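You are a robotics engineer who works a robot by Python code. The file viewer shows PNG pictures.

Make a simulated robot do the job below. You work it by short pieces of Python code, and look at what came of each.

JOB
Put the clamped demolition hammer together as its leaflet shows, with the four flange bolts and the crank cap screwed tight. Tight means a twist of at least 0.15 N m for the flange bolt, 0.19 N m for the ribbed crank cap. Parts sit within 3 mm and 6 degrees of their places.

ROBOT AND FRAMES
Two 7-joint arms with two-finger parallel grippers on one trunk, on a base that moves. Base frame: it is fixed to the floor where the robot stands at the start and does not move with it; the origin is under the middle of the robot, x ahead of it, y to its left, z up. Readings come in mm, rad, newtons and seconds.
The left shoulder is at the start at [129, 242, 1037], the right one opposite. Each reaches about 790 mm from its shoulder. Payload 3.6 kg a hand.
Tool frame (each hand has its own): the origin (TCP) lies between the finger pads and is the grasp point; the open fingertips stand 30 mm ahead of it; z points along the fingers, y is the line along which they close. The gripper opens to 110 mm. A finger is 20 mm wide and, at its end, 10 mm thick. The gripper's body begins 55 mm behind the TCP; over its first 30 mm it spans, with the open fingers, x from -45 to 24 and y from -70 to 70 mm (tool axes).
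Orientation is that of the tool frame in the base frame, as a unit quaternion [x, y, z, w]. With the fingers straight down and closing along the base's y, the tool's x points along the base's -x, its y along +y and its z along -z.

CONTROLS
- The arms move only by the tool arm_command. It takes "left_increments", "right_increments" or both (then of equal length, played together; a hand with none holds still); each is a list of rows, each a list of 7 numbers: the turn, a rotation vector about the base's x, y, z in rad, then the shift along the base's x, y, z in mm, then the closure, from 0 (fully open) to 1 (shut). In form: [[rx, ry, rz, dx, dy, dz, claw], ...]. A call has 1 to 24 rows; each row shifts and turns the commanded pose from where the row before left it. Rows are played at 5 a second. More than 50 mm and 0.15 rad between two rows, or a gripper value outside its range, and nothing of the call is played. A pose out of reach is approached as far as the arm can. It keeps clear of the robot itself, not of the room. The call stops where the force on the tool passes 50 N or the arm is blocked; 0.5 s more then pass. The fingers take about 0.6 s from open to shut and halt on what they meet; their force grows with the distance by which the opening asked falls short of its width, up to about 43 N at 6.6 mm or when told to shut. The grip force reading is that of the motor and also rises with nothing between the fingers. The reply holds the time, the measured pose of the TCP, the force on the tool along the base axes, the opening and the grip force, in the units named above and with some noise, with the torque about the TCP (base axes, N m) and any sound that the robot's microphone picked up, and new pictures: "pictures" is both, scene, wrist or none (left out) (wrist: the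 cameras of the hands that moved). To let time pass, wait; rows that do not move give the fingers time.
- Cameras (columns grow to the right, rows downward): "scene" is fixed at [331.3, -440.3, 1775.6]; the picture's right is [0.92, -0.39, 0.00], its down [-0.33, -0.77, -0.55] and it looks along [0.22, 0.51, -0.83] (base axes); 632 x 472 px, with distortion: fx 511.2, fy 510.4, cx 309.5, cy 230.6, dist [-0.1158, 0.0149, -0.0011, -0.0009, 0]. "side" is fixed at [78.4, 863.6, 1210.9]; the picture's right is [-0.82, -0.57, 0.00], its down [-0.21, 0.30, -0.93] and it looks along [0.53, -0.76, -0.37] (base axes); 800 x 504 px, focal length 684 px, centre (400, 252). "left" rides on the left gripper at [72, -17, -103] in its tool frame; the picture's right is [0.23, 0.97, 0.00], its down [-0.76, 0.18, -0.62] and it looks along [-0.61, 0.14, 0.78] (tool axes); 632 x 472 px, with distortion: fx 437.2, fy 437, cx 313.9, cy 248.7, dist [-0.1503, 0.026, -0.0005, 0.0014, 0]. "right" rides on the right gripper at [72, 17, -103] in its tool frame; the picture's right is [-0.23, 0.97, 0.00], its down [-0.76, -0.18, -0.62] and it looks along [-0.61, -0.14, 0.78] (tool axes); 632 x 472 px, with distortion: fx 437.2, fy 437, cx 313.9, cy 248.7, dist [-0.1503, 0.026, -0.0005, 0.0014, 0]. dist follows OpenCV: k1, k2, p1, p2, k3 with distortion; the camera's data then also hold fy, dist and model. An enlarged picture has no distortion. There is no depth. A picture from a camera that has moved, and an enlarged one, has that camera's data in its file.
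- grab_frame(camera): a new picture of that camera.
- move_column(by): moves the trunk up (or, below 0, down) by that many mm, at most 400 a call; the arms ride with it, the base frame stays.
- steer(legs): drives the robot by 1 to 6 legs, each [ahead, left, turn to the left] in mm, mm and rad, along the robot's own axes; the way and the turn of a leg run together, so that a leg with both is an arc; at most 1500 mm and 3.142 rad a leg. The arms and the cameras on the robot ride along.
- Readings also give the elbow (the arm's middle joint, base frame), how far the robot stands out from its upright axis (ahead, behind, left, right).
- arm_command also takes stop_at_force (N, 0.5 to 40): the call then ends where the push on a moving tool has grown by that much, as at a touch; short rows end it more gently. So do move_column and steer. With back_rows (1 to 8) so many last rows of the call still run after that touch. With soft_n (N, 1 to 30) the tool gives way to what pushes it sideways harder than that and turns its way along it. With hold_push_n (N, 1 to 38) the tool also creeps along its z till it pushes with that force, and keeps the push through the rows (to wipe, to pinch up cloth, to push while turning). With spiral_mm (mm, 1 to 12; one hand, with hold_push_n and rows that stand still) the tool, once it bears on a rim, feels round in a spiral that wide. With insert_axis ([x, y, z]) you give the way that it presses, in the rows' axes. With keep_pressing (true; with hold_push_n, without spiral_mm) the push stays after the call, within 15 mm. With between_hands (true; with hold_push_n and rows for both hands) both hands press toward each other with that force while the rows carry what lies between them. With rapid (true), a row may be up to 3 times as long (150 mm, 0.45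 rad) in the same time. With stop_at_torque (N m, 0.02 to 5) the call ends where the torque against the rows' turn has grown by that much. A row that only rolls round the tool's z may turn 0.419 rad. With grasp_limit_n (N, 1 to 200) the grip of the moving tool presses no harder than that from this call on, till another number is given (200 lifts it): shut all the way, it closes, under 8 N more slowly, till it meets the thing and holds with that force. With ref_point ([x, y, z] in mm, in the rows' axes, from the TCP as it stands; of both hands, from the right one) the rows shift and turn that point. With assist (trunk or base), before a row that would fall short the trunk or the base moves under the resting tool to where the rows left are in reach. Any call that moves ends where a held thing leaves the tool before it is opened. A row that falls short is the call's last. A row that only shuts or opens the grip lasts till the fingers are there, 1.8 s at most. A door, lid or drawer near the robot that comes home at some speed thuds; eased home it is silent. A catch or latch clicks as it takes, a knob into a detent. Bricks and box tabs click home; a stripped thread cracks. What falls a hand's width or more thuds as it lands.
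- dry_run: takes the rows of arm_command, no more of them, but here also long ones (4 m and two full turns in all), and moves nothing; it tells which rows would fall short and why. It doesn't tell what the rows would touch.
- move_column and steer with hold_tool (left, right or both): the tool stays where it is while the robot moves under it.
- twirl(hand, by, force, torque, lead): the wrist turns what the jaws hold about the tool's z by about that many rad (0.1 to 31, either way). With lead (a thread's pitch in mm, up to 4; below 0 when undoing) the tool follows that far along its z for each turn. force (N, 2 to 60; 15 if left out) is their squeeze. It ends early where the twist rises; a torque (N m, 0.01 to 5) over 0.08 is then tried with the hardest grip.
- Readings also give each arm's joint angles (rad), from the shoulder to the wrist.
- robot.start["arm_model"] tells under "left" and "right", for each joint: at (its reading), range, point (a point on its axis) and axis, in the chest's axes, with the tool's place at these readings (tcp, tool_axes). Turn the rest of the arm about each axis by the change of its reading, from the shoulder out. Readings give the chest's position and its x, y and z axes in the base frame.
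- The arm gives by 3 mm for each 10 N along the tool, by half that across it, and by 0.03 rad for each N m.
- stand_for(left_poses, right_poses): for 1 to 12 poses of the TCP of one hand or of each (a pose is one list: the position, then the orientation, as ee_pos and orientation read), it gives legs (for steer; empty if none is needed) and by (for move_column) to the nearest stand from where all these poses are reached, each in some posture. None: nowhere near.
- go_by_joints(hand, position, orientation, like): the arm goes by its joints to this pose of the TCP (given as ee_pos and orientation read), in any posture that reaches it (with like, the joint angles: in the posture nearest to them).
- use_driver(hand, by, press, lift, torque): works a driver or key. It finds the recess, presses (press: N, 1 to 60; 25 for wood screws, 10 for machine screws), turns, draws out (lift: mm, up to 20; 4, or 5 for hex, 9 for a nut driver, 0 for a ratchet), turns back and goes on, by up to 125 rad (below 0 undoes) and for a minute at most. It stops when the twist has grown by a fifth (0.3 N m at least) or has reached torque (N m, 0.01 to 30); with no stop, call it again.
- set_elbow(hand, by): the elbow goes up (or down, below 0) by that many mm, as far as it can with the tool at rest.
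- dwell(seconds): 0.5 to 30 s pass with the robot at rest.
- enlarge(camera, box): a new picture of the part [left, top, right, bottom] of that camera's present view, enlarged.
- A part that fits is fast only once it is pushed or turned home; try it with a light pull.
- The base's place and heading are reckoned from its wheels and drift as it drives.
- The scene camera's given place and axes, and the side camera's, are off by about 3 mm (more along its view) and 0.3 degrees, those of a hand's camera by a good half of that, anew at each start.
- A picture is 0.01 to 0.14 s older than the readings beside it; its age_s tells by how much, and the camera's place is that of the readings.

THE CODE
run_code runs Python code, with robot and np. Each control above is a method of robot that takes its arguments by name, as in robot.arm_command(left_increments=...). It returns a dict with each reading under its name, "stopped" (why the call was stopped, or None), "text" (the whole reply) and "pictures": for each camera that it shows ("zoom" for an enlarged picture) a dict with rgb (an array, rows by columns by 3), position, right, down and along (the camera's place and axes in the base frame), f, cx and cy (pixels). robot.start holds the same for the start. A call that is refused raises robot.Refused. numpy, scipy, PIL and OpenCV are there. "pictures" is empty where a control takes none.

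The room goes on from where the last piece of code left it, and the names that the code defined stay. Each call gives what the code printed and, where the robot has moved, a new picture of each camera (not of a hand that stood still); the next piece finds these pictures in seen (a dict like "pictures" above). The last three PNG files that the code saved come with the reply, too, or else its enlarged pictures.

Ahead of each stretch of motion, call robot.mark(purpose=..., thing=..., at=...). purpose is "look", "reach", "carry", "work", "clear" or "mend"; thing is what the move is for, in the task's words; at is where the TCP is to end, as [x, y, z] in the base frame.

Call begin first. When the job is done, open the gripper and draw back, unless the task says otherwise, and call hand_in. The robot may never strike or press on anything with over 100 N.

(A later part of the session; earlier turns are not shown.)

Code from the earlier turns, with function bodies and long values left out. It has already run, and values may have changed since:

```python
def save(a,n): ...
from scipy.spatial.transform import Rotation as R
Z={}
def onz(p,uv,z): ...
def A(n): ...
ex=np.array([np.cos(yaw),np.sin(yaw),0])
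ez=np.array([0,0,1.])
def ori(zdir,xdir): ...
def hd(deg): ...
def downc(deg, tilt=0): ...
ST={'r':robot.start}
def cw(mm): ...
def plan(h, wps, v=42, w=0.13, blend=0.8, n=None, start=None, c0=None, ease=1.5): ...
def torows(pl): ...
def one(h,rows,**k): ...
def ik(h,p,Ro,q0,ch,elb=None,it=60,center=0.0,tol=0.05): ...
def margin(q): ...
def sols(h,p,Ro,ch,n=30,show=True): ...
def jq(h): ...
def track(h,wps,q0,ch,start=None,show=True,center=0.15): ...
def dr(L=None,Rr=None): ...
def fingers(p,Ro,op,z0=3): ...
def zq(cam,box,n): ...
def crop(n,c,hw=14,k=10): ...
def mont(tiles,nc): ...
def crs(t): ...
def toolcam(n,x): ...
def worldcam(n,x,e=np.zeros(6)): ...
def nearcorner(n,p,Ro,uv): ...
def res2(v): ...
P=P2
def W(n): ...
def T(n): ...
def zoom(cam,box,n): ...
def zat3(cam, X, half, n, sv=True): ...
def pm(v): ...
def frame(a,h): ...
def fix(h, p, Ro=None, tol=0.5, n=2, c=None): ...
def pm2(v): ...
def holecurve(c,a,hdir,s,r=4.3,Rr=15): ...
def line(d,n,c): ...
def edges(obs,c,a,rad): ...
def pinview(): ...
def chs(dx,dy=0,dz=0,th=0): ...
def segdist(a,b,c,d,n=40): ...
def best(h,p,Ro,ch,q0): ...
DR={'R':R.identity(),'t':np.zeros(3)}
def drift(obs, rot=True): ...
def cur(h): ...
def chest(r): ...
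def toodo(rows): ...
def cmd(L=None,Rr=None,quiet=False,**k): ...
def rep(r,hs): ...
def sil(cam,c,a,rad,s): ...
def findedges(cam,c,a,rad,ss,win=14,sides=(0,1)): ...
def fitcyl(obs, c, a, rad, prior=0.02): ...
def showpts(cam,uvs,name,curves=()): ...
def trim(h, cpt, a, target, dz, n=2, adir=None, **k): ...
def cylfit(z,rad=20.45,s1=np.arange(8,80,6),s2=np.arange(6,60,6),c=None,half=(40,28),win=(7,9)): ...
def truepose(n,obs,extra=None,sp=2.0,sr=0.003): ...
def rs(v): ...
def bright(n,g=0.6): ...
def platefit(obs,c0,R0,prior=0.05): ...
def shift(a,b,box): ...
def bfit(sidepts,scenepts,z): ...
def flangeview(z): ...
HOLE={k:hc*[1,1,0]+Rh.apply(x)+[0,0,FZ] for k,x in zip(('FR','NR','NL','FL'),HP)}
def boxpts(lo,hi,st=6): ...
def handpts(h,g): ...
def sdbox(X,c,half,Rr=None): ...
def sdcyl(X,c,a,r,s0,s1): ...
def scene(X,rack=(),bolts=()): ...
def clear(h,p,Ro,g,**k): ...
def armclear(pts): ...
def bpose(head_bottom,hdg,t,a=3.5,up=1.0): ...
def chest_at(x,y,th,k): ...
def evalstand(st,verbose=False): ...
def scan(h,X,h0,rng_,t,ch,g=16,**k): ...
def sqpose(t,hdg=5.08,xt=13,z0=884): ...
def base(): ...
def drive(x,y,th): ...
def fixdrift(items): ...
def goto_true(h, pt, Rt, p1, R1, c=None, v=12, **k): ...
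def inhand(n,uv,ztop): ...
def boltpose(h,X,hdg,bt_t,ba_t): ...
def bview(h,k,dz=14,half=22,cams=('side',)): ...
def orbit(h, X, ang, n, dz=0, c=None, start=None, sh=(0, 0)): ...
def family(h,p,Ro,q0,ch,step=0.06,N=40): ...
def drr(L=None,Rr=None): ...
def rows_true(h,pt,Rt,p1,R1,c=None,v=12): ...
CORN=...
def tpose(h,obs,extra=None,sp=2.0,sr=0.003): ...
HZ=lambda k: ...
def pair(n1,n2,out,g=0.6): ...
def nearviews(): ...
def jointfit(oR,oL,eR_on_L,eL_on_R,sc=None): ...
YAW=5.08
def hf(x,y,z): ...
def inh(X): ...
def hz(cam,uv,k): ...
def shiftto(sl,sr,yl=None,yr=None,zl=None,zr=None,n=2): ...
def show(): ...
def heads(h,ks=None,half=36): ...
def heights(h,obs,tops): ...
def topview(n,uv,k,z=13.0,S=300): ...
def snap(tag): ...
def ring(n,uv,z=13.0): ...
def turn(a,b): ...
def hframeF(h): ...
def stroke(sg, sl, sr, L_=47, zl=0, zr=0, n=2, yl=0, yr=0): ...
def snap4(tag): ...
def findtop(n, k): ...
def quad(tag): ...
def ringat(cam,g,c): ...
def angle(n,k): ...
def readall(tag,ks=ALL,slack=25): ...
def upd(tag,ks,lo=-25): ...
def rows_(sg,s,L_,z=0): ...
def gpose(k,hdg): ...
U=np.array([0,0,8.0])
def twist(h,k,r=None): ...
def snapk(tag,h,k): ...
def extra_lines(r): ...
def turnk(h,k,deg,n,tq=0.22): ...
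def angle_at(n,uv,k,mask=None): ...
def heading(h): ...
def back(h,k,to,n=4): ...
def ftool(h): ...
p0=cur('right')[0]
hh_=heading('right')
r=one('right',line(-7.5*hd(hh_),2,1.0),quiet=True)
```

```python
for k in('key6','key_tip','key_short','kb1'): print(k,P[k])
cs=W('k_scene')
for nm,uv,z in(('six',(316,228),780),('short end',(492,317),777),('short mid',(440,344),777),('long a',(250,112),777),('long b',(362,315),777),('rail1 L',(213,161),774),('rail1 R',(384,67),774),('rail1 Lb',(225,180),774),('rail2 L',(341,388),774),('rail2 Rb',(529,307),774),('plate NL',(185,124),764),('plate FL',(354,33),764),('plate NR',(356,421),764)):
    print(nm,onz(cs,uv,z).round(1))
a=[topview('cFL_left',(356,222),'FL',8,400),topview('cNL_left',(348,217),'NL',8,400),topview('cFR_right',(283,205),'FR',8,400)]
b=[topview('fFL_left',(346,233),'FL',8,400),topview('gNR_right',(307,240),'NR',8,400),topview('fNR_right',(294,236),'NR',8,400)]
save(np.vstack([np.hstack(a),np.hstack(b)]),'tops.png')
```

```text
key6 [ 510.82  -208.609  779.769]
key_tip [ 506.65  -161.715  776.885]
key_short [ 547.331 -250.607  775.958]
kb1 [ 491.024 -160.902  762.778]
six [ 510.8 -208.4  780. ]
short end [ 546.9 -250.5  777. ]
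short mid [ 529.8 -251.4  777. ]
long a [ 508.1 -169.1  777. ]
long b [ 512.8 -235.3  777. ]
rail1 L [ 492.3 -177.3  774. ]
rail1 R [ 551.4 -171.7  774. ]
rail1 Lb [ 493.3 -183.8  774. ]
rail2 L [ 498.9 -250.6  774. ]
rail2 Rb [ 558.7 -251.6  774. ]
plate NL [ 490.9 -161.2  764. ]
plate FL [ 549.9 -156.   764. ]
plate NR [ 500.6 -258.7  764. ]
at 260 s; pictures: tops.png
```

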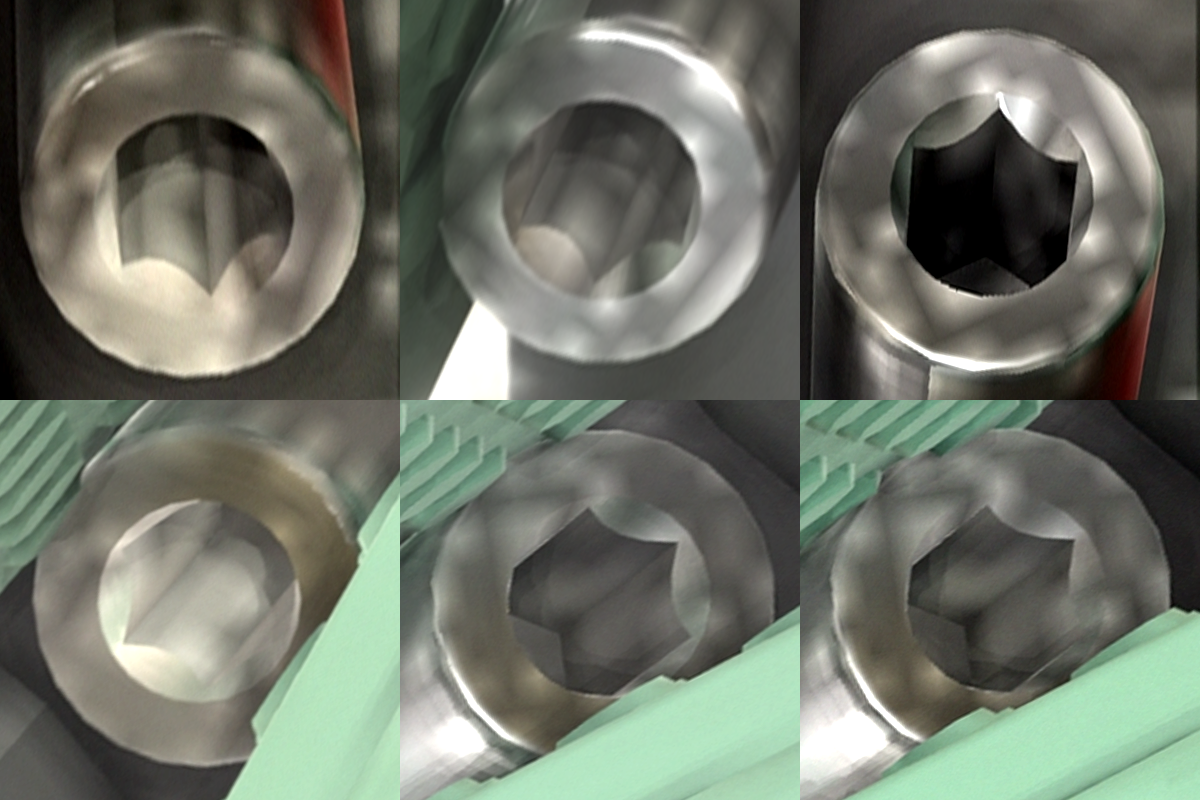

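```python
VX=dict(FL=35.5,NL=28.5,FR=30,NR=44.5)
KL=58; KS=33; ZK=25.5
KA=np.array([-0.088,0.996,0]); KA/=np.linalg.norm(KA); KB=np.cross(KA,ez); KTIP=np.array([506.65,-161.7,777.0]); KBEND=KTIP-92*KA
def keyR(a,b):
    n=np.cross(b,a); return ori(-n*np.cos(np.pi/6)+b*0.5,a)
def keypose(end,A,L=KL):
    # end: the short leg's end; A: heading of the long leg
    a=hd(A); Ro=keyR(a,-ez); return np.array(end)+KS*ez+L*a-Ro.apply([0,0,ZK]),Ro
Rk=keyR(KA,KB); pk=KBEND+KL*KA-Rk.apply([0,0,ZK]); print(pk,Rk.as_matrix().round(2))
def best(h,p,Ro,ch,n=14):
    s=sols(h,p,Ro,ch,n=n,show=False)
    return s
def report(h,ch,As):
    s=best(h,pk,Rk,ch); print(' pick',[(q.round(1).tolist(),round(margin(q),2)) for q,e in s[:2]])
    for k,A in As:
        p,Ro=keypose(HOLE[k]+[0,0,4.5],A); p2,R2=keypose(HOLE[k]+[0,0,4.5],A-22); s=best(h,p,Ro,ch,10); out=[]
        for q,e in s[:3]:
            q2,err,pts=ik(h,p2,R2,q,ch,center=0.3); out.append('%s m%.2f/%.2f e%.0f ac%.0f'%(q.round(1).tolist(),margin(q),margin(q2),err,armclear(pts)))
        print(' ',k,A,clear(h,p,Ro,6)[9:],'|',clear(h,p2,R2,6)[9:]); print('      ',out[:2])
bx,by,bt=base(); print(bx,by,bt)
print('R, trunk up'); report('right',chest_at(bx,by,bt,1),[('FL',-24.5),('FL',35.5),('FR',-30),('NR',-15.5),('NR',-75.5),('NL',-91.5),('NL',-151.5)])
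```

```text
[ 496.942 -196.69   799.084] [[-0.09  0.86  0.5 ]
 [ 1.    0.08  0.04]
 [-0.    0.5  -0.87]]
17.250869804847998 118.63726171129392 -0.002955679322557716
R, trunk up
 pick [([0.2, 0.0, 0.3, 2.0, 2.7, 1.9, -2.5], np.float64(0.14)), ([-1.1, 2.4, 0.3, 2.0, 0.4, -0.6, -2.4], np.float64(0.07))]
  FL -24.5 barrel 31.3, barrel 31.3; body barrel 0 | barrel 13.3, barrel 13.3; body barrel -13
       ['[1.2, 0.8, -1.1, 1.3, -1.4, 1.0, 0.3] m1.15/0.83 e0 ac68', '[2.0, -0.2, 2.5, 1.3, -0.7, -1.7, 2.9] m0.07/0.00 e0 ac56']
  FL 35.5 barrel 64.3, housing 41.6; body barrel 47 | barrel 56.6, housing 44.0; body barrel 31
       []
  FR -30 barrel 64.8, housing 41.1; body barrel 61 | barrel 64.3, housing 41.9; body barrel 48
       ['[1.2, 0.8, -1.0, 1.3, -1.4, 1.0, 0.2] m1.24/0.84 e0 ac123', '[1.4, 0.9, -1.5, 1.3, -1.0, 0.8, 0.1] m1.11/0.84 e0 ac123']
  NR -15.5 barrel 13.7, barrel 13.7; body barrel 55 | barrel 29.1, barrel 29.1; body barrel 63
       ['[1.0, 0.8, -0.6, 1.3, -1.6, 1.4, 0.0] m1.17/0.79 e0 ac158', '[0.8, 0.5, -0.2, 1.3, 2.1, -1.8, -2.1] m0.73/0.79 e0 ac158']
  NR -75.5 barrel 50.5, housing 44.8; body barrel 70 | barrel 59.0, housing 43.6; body barrel 69
       ['[1.1, 1.3, -1.3, 2.2, 0.5, -0.9, -0.1] m0.30/0.17 e0 ac151', '[0.3, 0.8, -0.2, 2.2, 0.8, -1.2, -0.8] m0.30/0.17 e0 ac151']
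  NL -91.5 barrel 2.7, barrel 2.7; body barrel 48 | barrel 19.3, barrel 19.3; body barrel 59
       ['[0.6, 0.7, -0.7, 2.3, 0.5, -1.7, -0.1] m0.18/0.23 e0 ac154']
  NL -151.5 barrel 43.5, housing 41.7; body barrel 69 | barrel 54.1, housing 44.2; body barrel 70
       ['[2.0, 0.0, -2.3, 1.9, 2.2, -2.4, 2.1] m0.31/0.26 e0 ac99', '[2.1, -0.1, -2.4, 1.9, -2.4, 2.1, -2.6] m0.18/0.21 e0 ac105']
at 260 s; pictures: none, as the robot has not moved
```

```python
for b_ in((-40,-100,0,0),(-20,-60,0,0.6)):
    print('L',b_); report('left',chest_at(*b_),[('FL',155.5),('FR',-150),('FR',-90),('NR',-135.5),('NL',-151.5),('NL',148.5)])
```

```text
L (-40, -100, 0, 0)
 pick [([1.7, -0.1, -1.6, 1.5, 1.5, -2.0, 0.8], np.float64(0.31)), ([1.2, -0.2, -1.1, 1.5, 2.4, 2.5, 1.8], np.float64(0.19))]
  FL 155.5 barrel 20.5, barrel 20.5; body barrel 59 | barrel 35.3, barrel 35.3; body barrel 67
       ['[2.0, 0.6, -1.7, 1.1, -1.0, 1.8, 2.6] m0.43/0.25 e78 ac118', '[2.3, -0.2, 2.5, 1.1, -0.6, -2.6, 0.3] m0.05/0.01 e203 ac160']
  FR -150 barrel 2.3, barrel 2.3; body barrel -12 | barrel -12.9, barrel -12.9; body barrel -23
       ['[1.7, 0.6, -1.3, 1.9, -2.1, 0.9, -1.5] m0.61/0.56 e0 ac73', '[1.6, 0.6, -1.2, 1.9, 1.5, -1.0, 2.1] m0.61/0.77 e0 ac73']
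  FR -90 barrel 48.4, housing 44.6; body barrel 20 | barrel 32.7, barrel 32.7; body barrel 2
       ['[2.0, 0.1, -1.7, 1.7, 1.2, -1.8, -2.5] m0.50/0.29 e0 ac78', '[1.1, -0.4, -0.6, 1.7, 0.2, -2.0, 2.8] m0.04/0.31 e0 ac42']
  NR -135.5 barrel 64.8, housing 41.1; body barrel 52 | barrel 59.8, housing 43.0; body barrel 38
       ['[2.5, 0.4, -2.2, 2.2, 0.6, -0.7, -2.7] m0.31/0.22 e0 ac111', '[1.9, 0.6, -1.6, 2.2, -2.7, 1.1, -0.7] m0.14/0.41 e0 ac111']
  NL -151.5 barrel 43.5, housing 41.7; body barrel 69 | barrel 54.1, housing 44.2; body barrel 70
       ['[2.3, 0.9, -2.0, 2.2, 1.3, -0.4, 2.2] m0.29/0.53 e0 ac157', '[1.6, 0.9, -1.1, 2.2, -2.1, 0.9, -1.5] m0.29/0.53 e0 ac157']
  NL 148.5 barrel 64.9, housing 41.0; body barrel 61 | barrel 64.2, housing 42.0; body barrel 48
       ['[2.0, 0.7, -1.8, 1.3, -0.9, 1.7, 2.6] m0.41/0.31 e0 ac123', '[2.3, 0.6, -2.2, 1.3, -2.7, -1.7, 0.2] m0.19/0.35 e0 ac123']
L (-20, -60, 0, 0.6)
 pick [([1.3, -0.2, -1.5, 1.2, 1.2, -1.9, 0.6], np.float64(0.15))]
  FL 155.5 barrel 20.5, barrel 20.5; body barrel 59 | barrel 35.3, barrel 35.3; body barrel 67
       ['[1.7, 0.4, -1.7, 0.9, -1.0, 1.7, 2.5] m0.48/0.35 e101 ac132', '[1.3, 0.3, -0.6, 0.9, 2.6, -2.3, 1.0] m0.28/0.00 e574 ac125']
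  FR -150 barrel 2.3, barrel 2.3; body barrel -12 | barrel -12.9, barrel -12.9; body barrel -23
       ['[1.2, 0.4, -1.0, 1.8, 1.3, -1.0, 1.9] m0.73/0.84 e0 ac73', '[1.6, 0.5, -1.5, 1.8, -2.3, 0.7, -1.3] m0.59/0.52 e0 ac73']
  FR -90 barrel 48.4, housing 44.6; body barrel 20 | barrel 32.7, barrel 32.7; body barrel 2
       ['[1.8, -0.1, -1.7, 1.5, 1.0, -1.7, -2.5] m0.35/0.38 e0 ac78', '[1.2, -0.2, -1.1, 1.5, 2.4, 1.9, -1.1] m0.24/0.24 e0 ac78']
  NR -135.5 barrel 64.8, housing 41.1; body barrel 52 | barrel 59.8, housing 43.0; body barrel 38
       ['[0.9, 0.2, -0.8, 2.1, 0.8, -1.5, 2.4] m0.45/0.52 e0 ac111']
  NL -151.5 barrel 43.5, housing 41.7; body barrel 69 | barrel 54.1, housing 44.2; body barrel 70
       ['[2.3, 0.6, -2.4, 2.1, -0.2, -0.3, -2.5] m0.19/0.57 e0 ac157', '[2.3, 0.5, -2.5, 2.1, 2.5, 0.4, 0.8] m0.10/0.60 e0 ac157']
  NL 148.5 barrel 64.9, housing 41.0; body barrel 61 | barrel 64.2, housing 42.0; body barrel 48
       ['[1.8, 0.6, -1.8, 1.3, -0.9, 1.6, 2.6] m0.44/0.38 e0 ac122', '[1.4, 0.5, -1.2, 1.3, -1.5, 1.9, 2.7] m0.30/0.38 e0 ac122']
at 260 s; pictures: none, as the robot has not moved
```

```python
def keyR(a,b,psi=None):
    psi=np.radians(PSI if psi is None else psi); n=np.cross(b,a); z0=-n*np.cos(np.pi/6)+b*0.5
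    return ori(z0*np.cos(psi)-a*np.sin(psi),a*np.cos(psi)+z0*np.sin(psi))
ZK=26.5; KL=58
for PSI in(12,18,24):
    Rk=keyR(KA,KB); pk=KBEND+KL*KA-Rk.apply([0,0,ZK]); F_,B_=handpts('right',10.5); print('psi',PSI,'lowest finger point above plate %.1f'%((pk+Rk.apply(F_))[:,2].min()-762.8),clear('right',pk,Rk,10.5)[22:])
    for k,A in(('FL',-24.5),('NL',-91.5),('NR',-15.5),('NR',-75.5)):
        print('  ',k,A,' | '.join(clear('right',*keypose(HOLE[k]+[0,0,4.5],A-d),6)[9:].replace('barrel','b') for d in(0,12,22)))
PSI=18
ch1=chest_at(bx,by,bt,1); Rk=keyR(KA,KB); pk=KBEND+KL*KA-Rk.apply([0,0,ZK])
print('pick'); s=sols('right',pk,Rk,ch1,n=24)
MC=np.array([536.3,-61.4,825.4])
def cappose(phi,d=37): return MC-d*ex,ori(ex,ez)*R.from_rotvec([0,0,np.radians(phi)])
for nm,c_ in(('k1',ch1),('k0',chest_at(bx,by,bt,0))):
    for h in('left','right'):
        print('cap',nm,h); s=sols(h,*cappose(0),c_,n=20)
```

```text
psi 12 lowest finger point above plate 1.8  table 4.9; body housing 52
   FL -24.5 b 37.9, housing 37.7; body b 20 | b 28.8, b 28.8; body b 11 | b 20.8, b 20.8; body b 4
   NL -91.5 b 4.7, b 4.7; body b 54 | b 13.7, b 13.7; body b 62 | b 20.9, b 20.9; body b 67
   NR -15.5 b 15.4, b 15.4; body b 63 | b 23.8, b 23.8; body b 69 | b 30.4, b 30.4; body b 74
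   NR -75.5 b 51.0, housing 45.6; body b 84 | b 55.8, housing 45.2; body b 85 | b 59.0, housing 43.8; body b 85
psi 18 lowest finger point above plate 1.0  table 4.1; body housing 45
   FL -24.5 b 40.4, housing 37.7; body b 29 | b 31.3, b 31.3; body b 20 | b 23.3, b 23.3; body b 13
   NL -91.5 b 5.4, b 5.4; body b 57 | b 14.4, b 14.4; body b 65 | b 21.6, b 21.6; body b 71
   NR -15.5 b 16.1, b 16.1; body b 67 | b 24.5, b 24.5; body b 74 | b 31.0, b 31.0; body b 79
   NR -75.5 b 51.3, housing 46.0; body b 91 | b 56.0, housing 45.4; body b 92 | b 59.1, housing 44.0; body b 92
psi 24 lowest finger point above plate 0.3  table 3.4; body housing 38
   FL -24.5 b 41.5, housing 37.8; body b 38 | b 33.6, housing 33.2; body b 29 | b 25.9, b 25.9; body b 22
   NL -91.5 b 6.3, b 6.3; body b 60 | b 15.2, b 15.2; body b 69 | b 22.3, b 22.3; body b 75
   NR -15.5 b 16.9, b 16.9; body b 70 | b 25.2, b 25.2; body b 78 | b 31.7, b 31.7; body b 83
   NR -75.5 b 51.7, housing 46.5; body b 97 | b 56.3, housing 45.7; body b 99 | b 59.4, housing 44.3; body b 99
pick
    [ 0.189  0.246 -0.127  2.002  0.462 -1.828  2.305] m 0.51 elbow [ 132. -194.  865.]
    [ 0.194  0.28  -0.154  2.002  2.469  1.833 -1.953] m 0.39 elbow [ 133. -203.  868.]
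    [ 1.532  0.927 -2.079  2.002  0.901 -1.437 -2.791] m 0.21 elbow [ 295. -356. 1113.]
cap k1 left
cap k1 right
    [ 0.545  0.766 -1.34   1.856  1.602  1.304  1.585] m 0.66 elbow [ 192. -318.  944.]
    [ 0.144  0.591 -0.787  1.857  1.566  0.863  1.578] m 0.66 elbow [ 110. -278.  897.]
    [ 0.298  0.689 -1.011  1.857 -0.99  -1.059 -0.993] m 0.66 elbow [ 145. -301.  916.]
    [-0.162 -0.079 -0.064  1.857 -1.122  0.072 -2.152] m 0.32 elbow [ 24. -95. 864.]
    [-0.162 -0.087 -0.058  1.857  1.998 -0.081  1.082] m 0.31 elbow [ 24. -92. 864.]
cap k0 left
cap k0 right
    [ 0.765  0.95  -1.344  2.408  1.745  1.547  1.139] m 0.11 elbow [ 241. -361.  855.]
    [ 0.247  0.749 -0.756  2.408  1.888  1.122  1.019] m 0.11 elbow [ 151. -321.  793.]
    [ 0.632  0.925 -1.197  2.408 -0.533 -1.456 -1.182] m 0.11 elbow [ 222. -357.  841.]
at 260 s; pictures: none, as the robot has not moved
```

```python
PSI=16; Rk=keyR(KA,KB); pk=KBEND+KL*KA-Rk.apply([0,0,ZK])
CAPC=np.array([661.8,253.5,802.]); 
def bestq(h,p,Ro,ch,seeds):
    out=[]
    for q0 in seeds:
        q,err,pts=ik(h,p,Ro,q0,ch,center=0.4,it=40)
        if err<1: out.append((margin(q),q,pts))
    out.sort(key=lambda o:-o[0]); return out
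def fmt(o): return 'none' if not o else ' '.join('%s m%.2f el%s'%(x[1].round(1).tolist(),x[0],x[2][3].round().astype(int).tolist()) for x in o[:1])
sR=[[1.2,0.8,-1.1,1.3,-1.4,1.0,0.3],[1.0,0.6,-1.0,2.0,-2.0,1.0,0.5],[1.0,0.6,-1.0,2.0,0.5,-1.0,-0.5]]
sP=[[1.0,0.6,-1.0,2.0,-2.2,1.5,-2.0],[1.0,0.6,-1.0,2.0,-2.2,1.5,2.5],[1.0,0.6,-1.0,2.0,0.8,-1.5,2.0],[1.0,0.6,-1.0,2.0,0.8,-1.5,-2.0]]
sC=[[0.5,0.5,-1.0,2.0,1.6,1.3,0],[0.5,0.5,-1.0,2.0,-1.0,-1.0,0],[0.5,0.5,-1.0,2.0,1.6,1.3,1.5],[0.5,0.5,-1.0,2.0,-1.0,-1.0,-1.5]]
for b_ in((-40,-110,0,0),(-40,-190,0,0),(-60,-150,0,0.4)):
    c_=chest_at(*b_); print(b_)
    print('  key pick',[fmt([x]) for x in bestq('right',pk,Rk,c_,sP)])
    for k,A in(('FL',-24.5),('FR',-30),('FR',-90),('NR',-75.5),('NL',-91.5),('NL',-115)):
        print('  ',k,A,fmt(bestq('right',*keypose(HOLE[k]+[0,0,4.5],A),c_,sR)))
    for hh_ in(59,239): print('  cap pick',hh_,fmt(bestq('left',CAPC,ori(-ez,hd(hh_)),c_,[[1.5,0.5,-1.5,1.2,-2,1.5,0],[1.5,0.5,-1.5,1.2,1.2,-1.5,0],[1.5,0.5,-1.5,1.2,1.2,-1.5,2.5]])))
    print('  cap screw',[fmt([x]) for x in bestq('left',*cappose(0),c_,sC)])
```

```text
(-40, -110, 0, 0)
  key pick ['[1.8, 0.3, -1.7, 2.0, 1.6, -2.1, -2.4] m0.55 el[390, -432, 998]', '[2.2, 0.2, -2.1, 2.0, -2.5, 1.6, -0.2] m0.37 el[392, -394, 1105]', '[0.6, -0.4, -0.4, 2.0, 0.2, -2.4, 2.6] m0.03 el[196, -226, 770]']
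   FL -24.5 [1.8, 0.2, -1.2, 0.9, -1.4, 1.2, 0.4] m0.59 el[400, -383, 1009]
   FR -30 [1.7, 0.4, -1.2, 1.1, -1.4, 1.2, 0.5] m0.80 el[385, -447, 996]
   FR -90 [1.5, 0.4, -1.0, 2.0, 0.9, -1.7, 0.0] m0.53 el[364, -456, 928]
   NR -75.5 [1.4, 0.6, -1.0, 2.2, 1.1, -1.5, -0.2] m0.35 el[340, -504, 924]
   NL -91.5 [1.5, 0.3, -1.2, 2.1, 1.0, -2.1, 0.4] m0.40 el[381, -405, 935]
   NL -115 [1.0, -0.3, -0.9, 2.0, 0.4, -2.6, 0.3] m0.08 el[286, -232, 824]
  cap pick 59 [1.7, 0.5, -1.2, 0.7, 1.9, -2.0, -1.4] m0.62 el[372, 258, 991]
  cap pick 239 [1.7, 0.5, -1.1, 0.7, 1.8, -2.0, 1.8] m0.62 el[372, 257, 988]
  cap screw ['[0.7, 0.3, -1.2, 2.0, -0.5, -1.7, -1.4] m0.51 el[229, 189, 762]', '[0.7, 0.2, -1.1, 2.0, 1.6, 1.6, 0.7] m0.51 el[213, 181, 752]', '[0.7, 0.2, -1.1, 2.0, 1.6, 1.6, 0.7] m0.51 el[214, 182, 753]', '[0.6, 0.2, -1.1, 2.0, -0.6, -1.6, -1.5] m0.51 el[198, 173, 745]']
(-40, -190, 0, 0)
  key pick ['[1.8, 0.1, -1.7, 1.7, 1.7, -2.2, -2.3] m0.49 el[400, -432, 999]', '[2.1, -0.0, -2.1, 1.7, -2.4, 1.7, -0.3] m0.39 el[396, -401, 1093]']
   FL -24.5 [1.8, -0.1, -1.3, 0.6, -1.3, 1.2, 0.4] m0.34 el[399, -385, 1024]
   FR -30 [1.7, 0.2, -1.2, 1.0, -1.4, 1.1, 0.6] m0.61 el[399, -470, 1004]
   FR -90 [1.6, 0.2, -1.2, 1.8, 0.9, -1.7, 0.2] m0.61 el[388, -471, 950]
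   NR -75.5 [1.5, 0.4, -1.1, 2.0, 1.0, -1.6, -0.1] m0.48 el[374, -515, 935]
   NL -91.5 [1.6, 0.0, -1.3, 1.9, 1.0, -2.0, 0.5] m0.44 el[394, -415, 966]
   NL -115 none
  cap pick 59 none
  cap pick 239 none
  cap screw ['[0.7, 0.5, -1.1, 2.2, -0.4, -1.6, -1.3] m0.35 el[207, 185, 778]', '[0.6, 0.5, -1.0, 2.2, 1.7, 1.5, 0.8] m0.35 el[188, 174, 765]', '[0.6, 0.5, -1.0, 2.2, 1.7, 1.5, 0.8] m0.35 el[183, 171, 762]', '[0.5, 0.4, -0.9, 2.2, -0.6, -1.4, -1.5] m0.35 el[168, 160, 753]']
(-60, -150, 0, 0.4)
  key pick ['[1.6, 0.2, -1.7, 1.7, 1.4, -2.0, -2.5] m0.45 el[349, -426, 1007]', '[1.9, 0.1, -2.1, 1.7, -2.5, 1.5, -0.3] m0.36 el[362, -388, 1110]', '[0.6, -0.3, -0.5, 1.7, 0.2, -2.2, 2.7] m0.09 el[182, -282, 827]']
   FL -24.5 none
   FR -30 [1.7, 0.1, -1.2, 0.6, -1.3, 1.2, 0.2] m0.53 el[359, -404, 1046]
   FR -90 [1.4, 0.3, -1.1, 1.7, 0.7, -1.5, -0.1] m0.70 el[328, -458, 964]
   NR -75.5 [1.3, 0.5, -1.1, 1.9, 0.9, -1.3, -0.3] m0.57 el[308, -506, 955]
   NL -91.5 [1.3, 0.2, -1.2, 1.9, 0.7, -1.8, 0.2] m0.55 el[332, -412, 956]
   NL -115 [1.2, -0.2, -1.1, 1.7, 0.6, -2.4, 0.6] m0.23 el[298, -312, 916]
  cap pick 59 none
  cap pick 239 none
  cap screw ['[0.7, 0.4, -1.2, 1.8, -0.5, -1.5, -1.2] m0.67 el[191, 182, 824]', '[0.6, 0.3, -1.1, 1.8, 1.7, 1.5, 1.0] m0.67 el[176, 175, 815]', '[0.6, 0.3, -1.1, 1.8, 1.7, 1.4, 1.0] m0.67 el[173, 173, 813]', '[0.6, 0.3, -1.0, 1.8, -0.7, -1.4, -1.4] m0.67 el[158, 164, 804]']
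at 260 s; pictures: none, as the robot has not moved
```

```python
print(chest(ST['r'])[0],chest_at(bx,by,bt,0)[0])
sK=[[1.5,0.0,-1.5,0.6,-2,1.5,0],[1.5,0.0,-1.5,0.6,1.2,-1.5,0],[1.5,0.0,-1.5,0.6,1.2,-1.5,2.5],[1.5,0.0,-1.5,0.6,-2,1.5,2.5]]
for k_ in(-0.6,0,0.35,0.7):
    c_=chest_at(bx,by,bt,k_); print('k',k_)
    print('  key pick',[fmt([x]) for x in bestq('right',pk,Rk,c_,sP)])
    for k,A in(('FL',-24.5),('NR',-15.5),('NR',-75.5),('NL',-91.5),('NL',-115)):
        print('  ',k,A,[fmt([x]) for x in bestq('right',*keypose(HOLE[k]+[0,0,4.5],A),c_,sR)[:2]])
    for hh_ in(59,239): print('  cap pick',hh_,fmt(bestq('right',CAPC,ori(-ez,hd(hh_)),c_,sK)))
    print('  cap screw',[fmt([x]) for x in bestq('right',*cappose(0,50),c_,sC)[:2]])
```

```text
[ 128.946  117.637 1040.2  ] [ 128.25   118.309 1042.   ]
k -0.6
  key pick []
   FL -24.5 ['[1.8, 0.8, -1.0, 1.4, -1.4, 1.5, 0.4] m1.07 el[402, -341, 934]', '[1.7, 0.8, -0.9, 1.4, -1.5, 1.6, 0.4] m1.07 el[407, -334, 918]']
   NR -15.5 ['[1.8, 1.0, -1.0, 1.5, -1.3, 1.8, 0.1] m1.03 el[363, -376, 937]', '[1.7, 1.0, -0.8, 1.5, -1.4, 1.8, 0.2] m1.01 el[367, -371, 924]']
   NR -75.5 ['[1.3, 1.6, -0.5, 2.4, 1.8, -0.9, -0.8] m0.14 el[200, -437, 970]', '[0.7, 1.5, 0.1, 2.4, -1.9, 1.0, 1.8] m0.14 el[209, -436, 948]']
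   NL -91.5 []
   NL -115 []
  cap pick 59 none
  cap pick 239 none
  cap screw []
k 0
  key pick ['[1.6, 1.2, -1.6, 2.4, 1.3, -1.9, -2.9] m0.09 el[278, -405, 995]', '[0.5, -0.1, 0.1, 2.4, 0.7, -2.6, 2.2] m0.09 el[224, -95, 734]']
   FL -24.5 ['[1.6, 0.8, -1.1, 1.3, -1.3, 1.5, 0.2] m1.19 el[378, -328, 987]', '[1.5, 0.8, -0.9, 1.3, -1.5, 1.5, 0.3] m1.16 el[380, -321, 971]']
   NR -15.5 ['[1.6, 1.0, -1.1, 1.4, -1.3, 1.7, -0.0] m1.14 el[342, -364, 993]', '[1.5, 0.9, -0.9, 1.4, -1.4, 1.8, -0.0] m1.08 el[344, -360, 979]']
   NR -75.5 ['[1.1, 1.5, -0.7, 2.3, 1.4, -0.7, -0.8] m0.18 el[184, -434, 1028]', '[1.3, 1.5, -0.9, 2.3, -2.1, 0.7, 1.9] m0.18 el[184, -435, 1031]']
   NL -91.5 []
   NL -115 []
  cap pick 59 none
  cap pick 239 none
  cap screw ['[0.4, 0.9, -1.0, 2.4, 1.8, 1.3, 1.1] m0.08 el[184, -349, 822]', '[0.4, 0.9, -1.0, 2.4, 1.8, 1.3, 1.1] m0.08 el[176, -345, 817]']
k 0.35
  key pick ['[0.3, 0.2, 0.0, 2.3, 0.7, -2.3, 2.4] m0.22 el[176, -170, 776]', '[1.7, 1.1, -1.9, 2.3, 1.1, -1.7, -2.9] m0.14 el[282, -393, 1047]']
   FL -24.5 ['[1.5, 0.7, -1.1, 1.2, -1.3, 1.5, 0.1] m1.14 el[368, -314, 1018]', '[1.4, 0.7, -1.0, 1.2, -1.5, 1.5, 0.1] m1.11 el[369, -308, 1004]']
   NR -15.5 ['[1.5, 0.9, -1.1, 1.3, -1.3, 1.7, -0.1] m1.16 el[334, -352, 1025]', '[1.4, 0.9, -1.0, 1.3, -1.4, 1.8, -0.1] m1.11 el[335, -347, 1012]']
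   NR -75.5 ['[1.0, 1.5, -0.8, 2.3, 1.3, -0.6, -0.9] m0.25 el[180, -430, 1054]', '[1.1, 1.5, -0.9, 2.3, -2.2, 0.6, 2.0] m0.25 el[180, -431, 1058]']
   NL -91.5 []
   NL -115 []
  cap pick 59 none
  cap pick 239 none
  cap screw ['[0.4, 0.8, -1.0, 2.3, 1.7, 1.3, 1.3] m0.26 el[170, -340, 861]', '[0.3, 0.8, -1.0, 2.3, 1.7, 1.2, 1.3] m0.26 el[163, -337, 857]']
k 0.7
  key pick ['[0.2, 0.3, -0.1, 2.1, 0.6, -2.0, 2.4] m0.37 el[148, -198, 827]', '[1.6, 1.0, -2.0, 2.1, 1.0, -1.5, -2.8] m0.17 el[288, -377, 1089]']
   FL -24.5 ['[1.4, 0.6, -1.0, 1.0, -1.4, 1.5, -0.0] m0.99 el[360, -288, 1038]', '[1.4, 0.7, -1.1, 1.0, -1.3, 1.5, -0.0] m0.99 el[361, -293, 1050]']
   NR -15.5 ['[1.4, 0.8, -1.1, 1.1, -1.4, 1.8, -0.3] m1.06 el[330, -330, 1046]', '[1.4, 0.8, -1.2, 1.1, -1.3, 1.7, -0.3] m1.06 el[330, -333, 1057]']
   NR -75.5 ['[0.9, 1.4, -0.9, 2.2, 1.1, -0.5, -0.9] m0.35 el[177, -424, 1078]', '[0.9, 1.4, -0.9, 2.2, -2.3, 0.5, 2.0] m0.35 el[176, -424, 1075]']
   NL -91.5 ['[0.8, 1.1, -0.8, 2.4, 0.7, -1.3, -0.1] m0.09 el[219, -385, 996]']
   NL -115 ['[0.6, 0.6, -0.7, 2.5, 0.6, -2.1, 0.2] m0.01 el[239, -279, 890]']
  cap pick 59 none
  cap pick 239 none
  cap screw ['[0.4, 0.8, -1.1, 2.1, 1.6, 1.2, 1.4] m0.45 el[160, -327, 897]', '[0.3, 0.8, -1.1, 2.1, 1.6, 1.2, 1.4] m0.45 el[155, -325, 894]']
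at 260 s; pictures: none, as the robot has not moved
```

```python
def mg(h,p,Ro,c_,seeds):
    o=bestq(h,p,Ro,c_,seeds); return '%.2f'%o[0][0] if o else ' -- '
for k_ in(0,0.3):
  for x_ in(-20,-60):
    for y_ in(0,-50,-100):
        c_=chest_at(x_,y_,0,k_)
        print(k_,x_,y_,'pick',mg('right',pk,Rk,c_,[[1.8,0.3,-1.7,2.0,1.6,-2.1,-2.4]]),mg('right',pk,Rk,c_,[[2.2,0.2,-2.1,2.0,-2.5,1.6,-0.2]]),'FL',mg('right',*keypose(HOLE['FL']+[0,0,12],-24.5),c_,sR[:1]),'NL',mg('right',*keypose(HOLE['NL']+[0,0,4.5],-91.5),c_,[[1.5,0.3,-1.2,2.1,1.0,-2.1,0.4]]),mg('right',*keypose(HOLE['NL']+[0,0,4.5],-115),c_,[[1.0,0.0,-0.9,2.0,0.4,-2.4,0.3]]),
          'cap pick',mg('left',CAPC,ori(-ez,hd(239)),c_,[[1.7,0.5,-1.1,0.7,1.8,-2.0,1.8]]),'screw',mg('left',*cappose(0),c_,[[0.7,0.2,-1.1,2.0,1.6,1.6,0.7]]))
def odo(p,Ro): return [*map(float,DR['R'].inv().apply(p-DR['t'])),*map(float,(DR['R'].inv()*Ro).as_quat())]
RP=[odo(pk,Rk)]+[odo(*keypose(HOLE[k]+[0,0,4.5],A)) for k,A in(('FL',-24.5),('FL',-42),('FR',-30),('NR',-15.5),('NL',-91.5),('NL',-114))]
LP=[odo(CAPC,ori(-ez,hd(239)))]+[odo(*cappose(ph)) for ph in(-90,0,90)]
print(robot.stand_for(left_poses=LP,right_poses=RP)['text'][:500])
print(robot.stand_for(left_poses=LP)['text'][:500])
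print(robot.stand_for(right_poses=RP)['text'][:500])
```

```text
0 -20 0 pick 0.28 0.19 FL 0.89 NL 0.12 0.16 cap pick 0.83 screw 0.35
0 -20 -50 pick 0.36 0.27 FL 0.79 NL 0.20 0.10 cap pick 0.86 screw 0.49
0 -20 -100 pick 0.46 0.35 FL 0.68 NL 0.31 0.04 cap pick 0.85 screw 0.48
0 -60 0 pick 0.34 0.24 FL 0.74 NL 0.26 0.29 cap pick 0.50 screw 0.36
0 -60 -50 pick 0.46 0.30 FL 0.64 NL 0.34 0.22 cap pick 0.43 screw 0.50
0 -60 -100 pick 0.54 0.37 FL 0.52 NL 0.44 0.15 cap pick  --  screw 0.58
0.3 -20 0 pick 0.38 0.14 FL 0.85 NL 0.17 0.23 cap pick 0.78 screw 0.36
0.3 -20 -50 pick 0.45 0.22 FL 0.75 NL 0.25 0.27 cap pick 0.75 screw 0.50
0.3 -20 -100 pick 0.55 0.30 FL 0.63 NL 0.36 0.18 cap pick 0.65 screw 0.62
0.3 -60 0 pick 0.29 0.20 FL 0.56 NL 0.32 0.36 cap pick  --  screw 0.35
0.3 -60 -50 pick 0.38 0.26 FL 0.51 NL 0.39 0.38 cap pick  --  screw 0.50
0.3 -60 -100 pick 0.45 0.32 FL 0.34 NL 0.50 0.29 cap pick  --  screw 0.64
legs: [[0.0, 0.0, -0.262]]
by: -100.0
legs: [[0.0, 0.0, -0.262]]
by: 0.0
legs: [[75.0, -75.0, 0.0], [0.0, 0.0, 0.262]]
by: 200.0
at 260 s; pictures: scene, side
```

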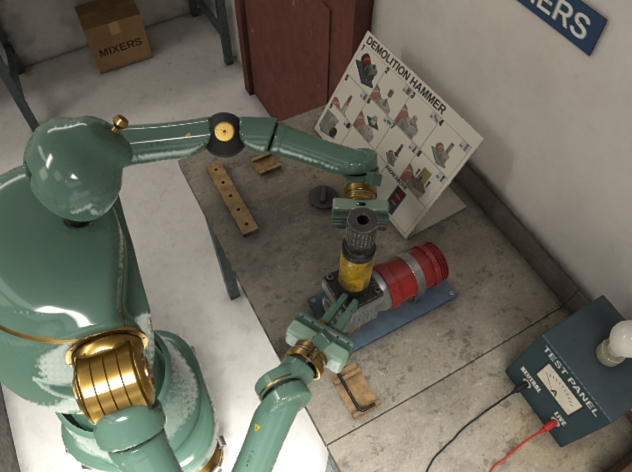

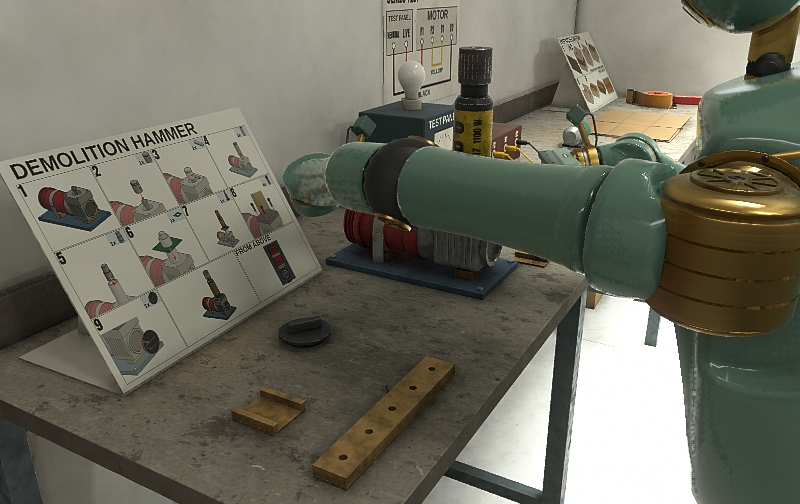

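```python
pl_,Rl_=cur('left'); p,Ro=cur('right'); ch=chest(ST['r'])
OBS=(hf(0,110,32),downc(YAW-90,86))
wl=[(pl_-20*hd(-110)+[0,0,8],None,cw(20),0.35),(OBS[0],OBS[1],cw(50),0.7)]
wr=[(p+[-1,-8,14],None,cw(20),0.3),(p+[-6,-45,32],downc(44,76),cw(16),0.6),([520,-200,965],downc(50,66),cw(14),0.7)]
PL=plan('left',wl,c0=cw(19)); PR=plan('right',wr,c0=cw(19)); A_=torows(PL); B_=torows(PR); tx=drr(A_,B_); print(tx)
print([clear('right',PR[0][i],PR[1][i],110*(1-PR[2][i]))[8:] for i in range(len(PR[0]))])
if tx.startswith('every'):
    robot.mark(purpose='clear',thing='flange bolts',at=[float(x) for x in OBS[0]])
    cmd(L=[[0]*6+[cw(19)]],Rr=[[0]*6+[cw(19)]],quiet=True)
    r=cmd(L=A_,Rr=B_)
    zat3('left',hf(0,25,10),110,'pre_left'); bright('pre_left',0.6)
    zat3('scene',[510,-210,775],34,'k_scene'); bright('k_scene',0.7)
```

```text
every row is in reach
[' barrel 3.3, housing 0.7; body housing 62', ' barrel 4.4, housing 3.8; body housing 64', ' barrel 8.7, barrel 8.7; body housing 69', ' barrel 17.4, barrel 17.4; body housing 79', ' barrel 29.6, housing 25.4; body housing 93', ' barrel 45.0, housing 35.6; body housing 110', ' barrel 65.8, housing 53.5; body housing 132', ' barrel 85.1, housing 72.4; body housing 152', ' barrel 91.8, housing 79.2; body housing 159']
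left pos [572.2  52.7 940.5] z [ 0.099 -0.993 -0.068] x [ 0.007 -0.068  0.998] F [0.1, -0.1, 0.5] T [-0.02, 0.01, 0.04] open 49.9 grip 0.0 j [ 2.06  0.48 -2.06  1.76 -2.   -0.5   0.7 ] elb [ 430.  477. 1074.]
right pos [ 521.9 -200.5  965. ] z [ 0.587  0.704 -0.399] x [0.26  0.303 0.917] F [0.2, -0.1, -0.1] T [0.01, -0.01, -0.03] open 14.3 grip 0.1 j [-0.01  1.29  0.53  2.16 -1.41  0.97 -0.81] elb [ 152. -433.  955.]
  t 264.9 stopped: None ["left joints allow a turn about the tool's z of: [4.189, -2.269]", "right joints allow a turn about the tool's z of: [3.84, -2.094]"]
at 265 s; pictures: scene, right, left, side, pre_left.png, k_scene.png
```

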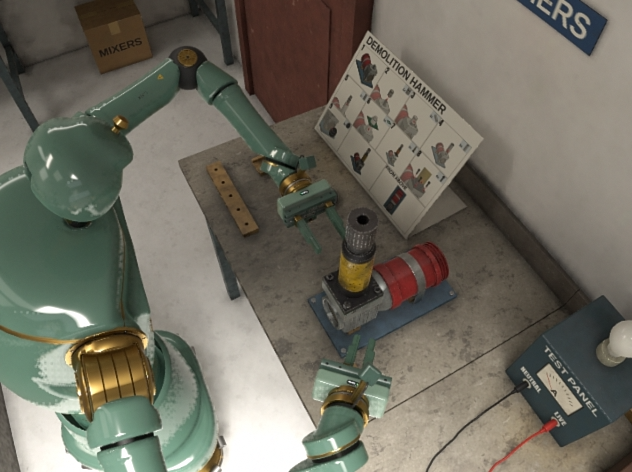

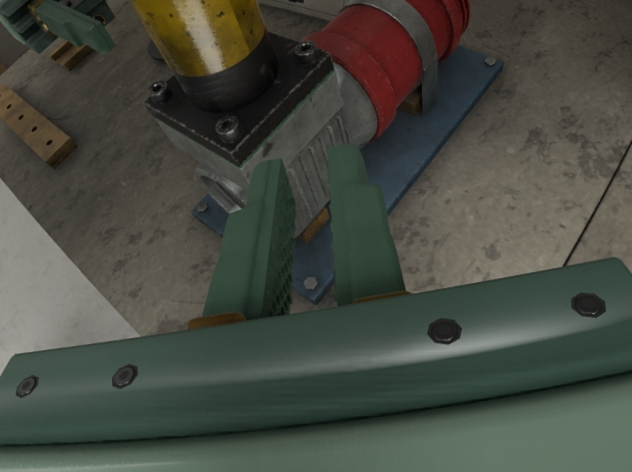

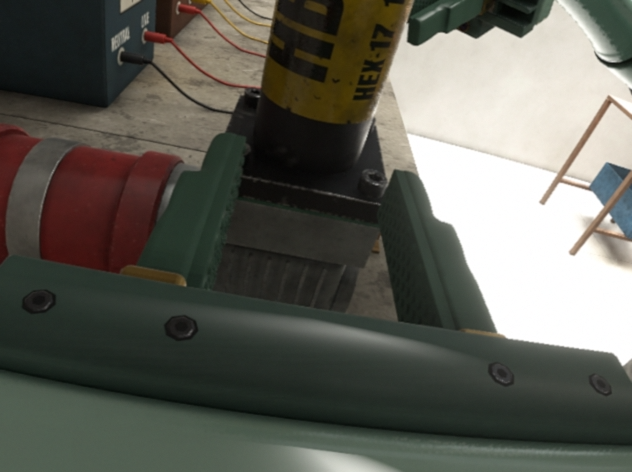

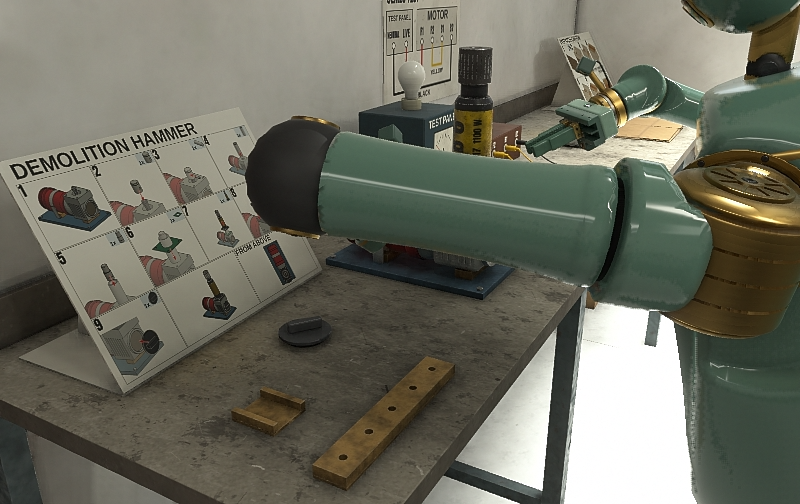

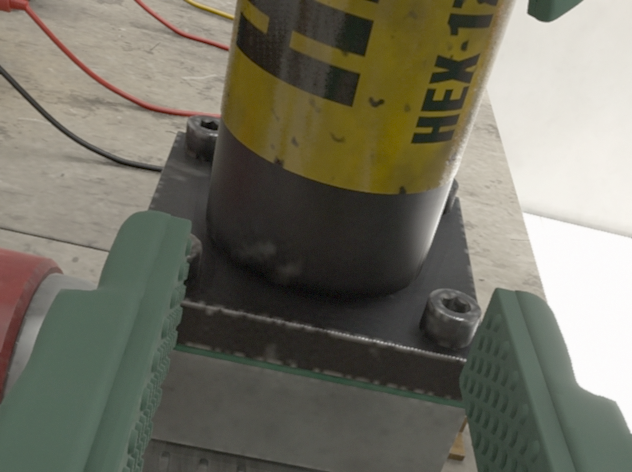

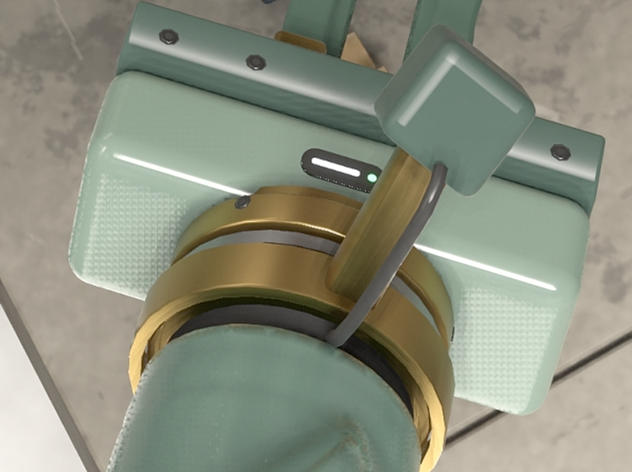

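```python
zat3('right',hf(-10,-20,4),110,'pre_right',sv=False)
def drive_h(x,y,th,**k):
    x0,y0,t0=base(); dt=th-t0; d=R.from_rotvec([0,0,-(t0+dt/2)]).apply([x-x0,y-y0,0])/np.sinc(dt/2/np.pi)
    r=robot.steer(legs=[[float(d[0]),float(d[1]),float(dt)]],**k); ST['r']=r; print(base(),r['stopped'],extra_lines(r)); return r
robot.mark(purpose='reach',thing='hex key',at=[float(x) for x in pk])
r=drive_h(-45,-20,0.0,hold_tool='both')
for h in('left','right'): print(h,cur(h)[0],jq(h))
print(chest(r)[0])
zat3('left',hf(0,25,10),110,'q_left'); bright('q_left',0.6)
zat3('right',hf(-10,-20,4),110,'q_right'); bright('q_right',0.6); bright('pre_right',0.6)
```

```text
(np.float64(-39.96663171155512), np.float64(-17.0557650816125), np.float64(0.005044320677442284)) None []
left [573.431  58.054 940.3  ] [ 2.171  0.639 -2.285  1.529 -2.175 -0.976  1.178]
right [ 523.155 -195.806  964.7  ] [-0.349  2.122  0.508  2.187 -0.742 -0.016 -0.576]
[  70.231  -17.843 1039.2  ]
at 269 s; pictures: scene, right, left, side, q_left.png, q_right.png, pre_right.png
```

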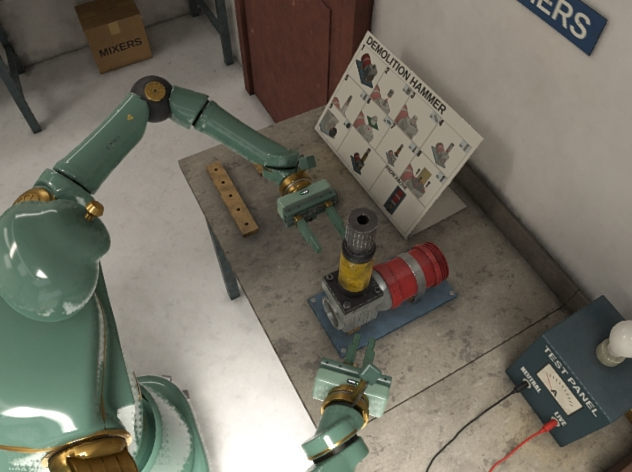

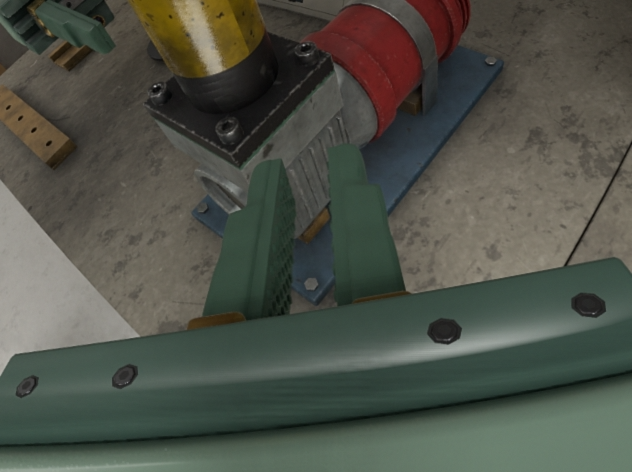

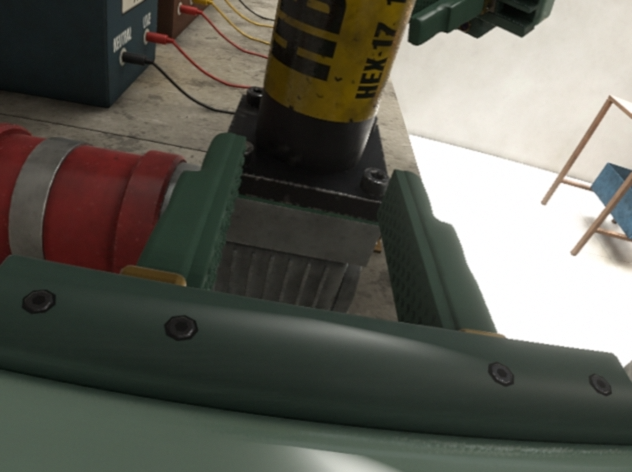

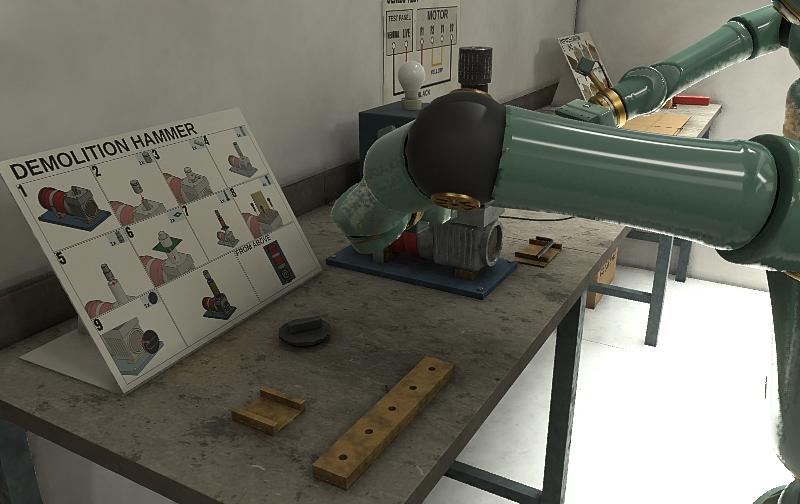

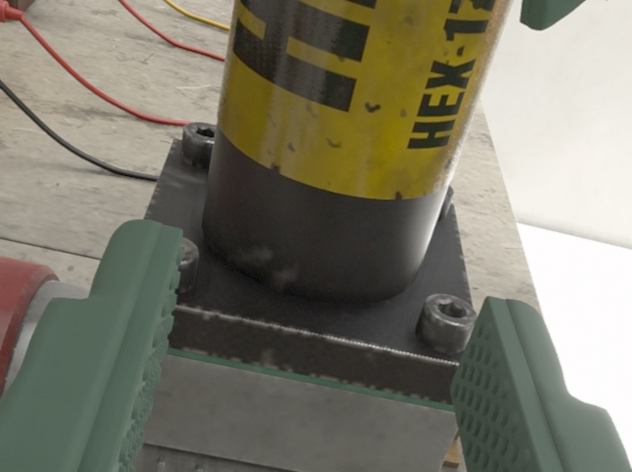

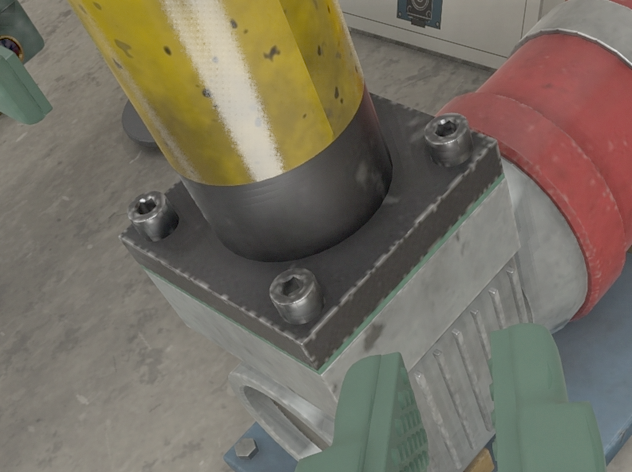

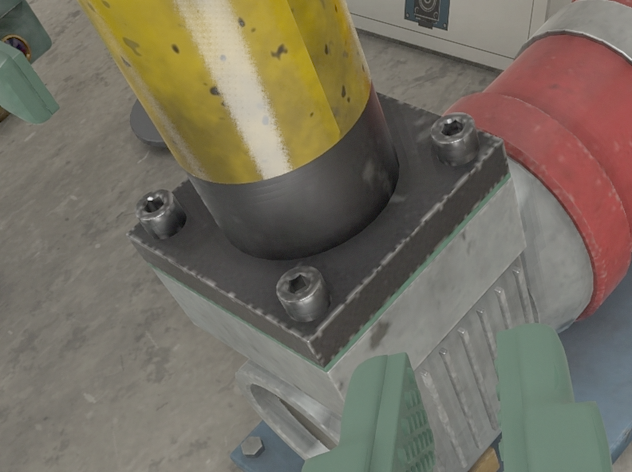

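```python
oR=[('q_right',(147,207),HOLE['NL']+U),('q_right',(293,286),HOLE['NR']+U),('q_right',(446,128),HOLE['FR']+U),('q_right',(118,236),CORN['NL']),('q_right',(303,345),CORN['NR']),('q_right',(497,140),CORN['FR'])]
oL=[('q_left',(450,310),HOLE['NL']+U),('q_left',(205,132),HOLE['FR']+U),('q_left',(174,139),CORN['FR'])]
ptR,RtR,eR=tpose('right',oR,sp=8,sr=0.008); ptL,RtL,eL=tpose('left',oL,sp=8,sr=0.005)
Z['a_right']=Z['pre_right']; 
p1,R1,e1=tpose('right',[('pre_right',(155,204),HOLE['NL']+U),('pre_right',(299,283),HOLE['NR']+U),('pre_right',(452,127),HOLE['FR']+U),('pre_right',(127,233),CORN['NL']),('pre_right',(308,342),CORN['NR']),('pre_right',(502,140),CORN['FR'])],sp=8,sr=0.008)
print(ptR,p1,ptL)
```

```text
pose error [-0.816 -5.476  1.847] [-0.003 -0.001 -0.004] res [-0.9 -1.1 -1.1 -0.3 -1.1  0.7  1.   0.8  1.   0.1  1.2 -0.2]
pose error [-0.304 -3.281  0.322] [-0.    -0.002  0.001] res [-0.1 -0.1  1.4  1.3 -1.4 -1.2]
pose error [ 0.202 -3.042  2.172] [-0.005  0.001  0.002] res [-0.5 -0.7 -1.4 -0.2 -1.4  1.3  0.4  0.7  1.3 -0.4  1.6 -0.7]
[ 522.339 -201.282  966.547] [ 522.115 -203.537  967.172] [573.126  54.773 940.622]
at 269 s; pictures: none, as the robot has not moved
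```

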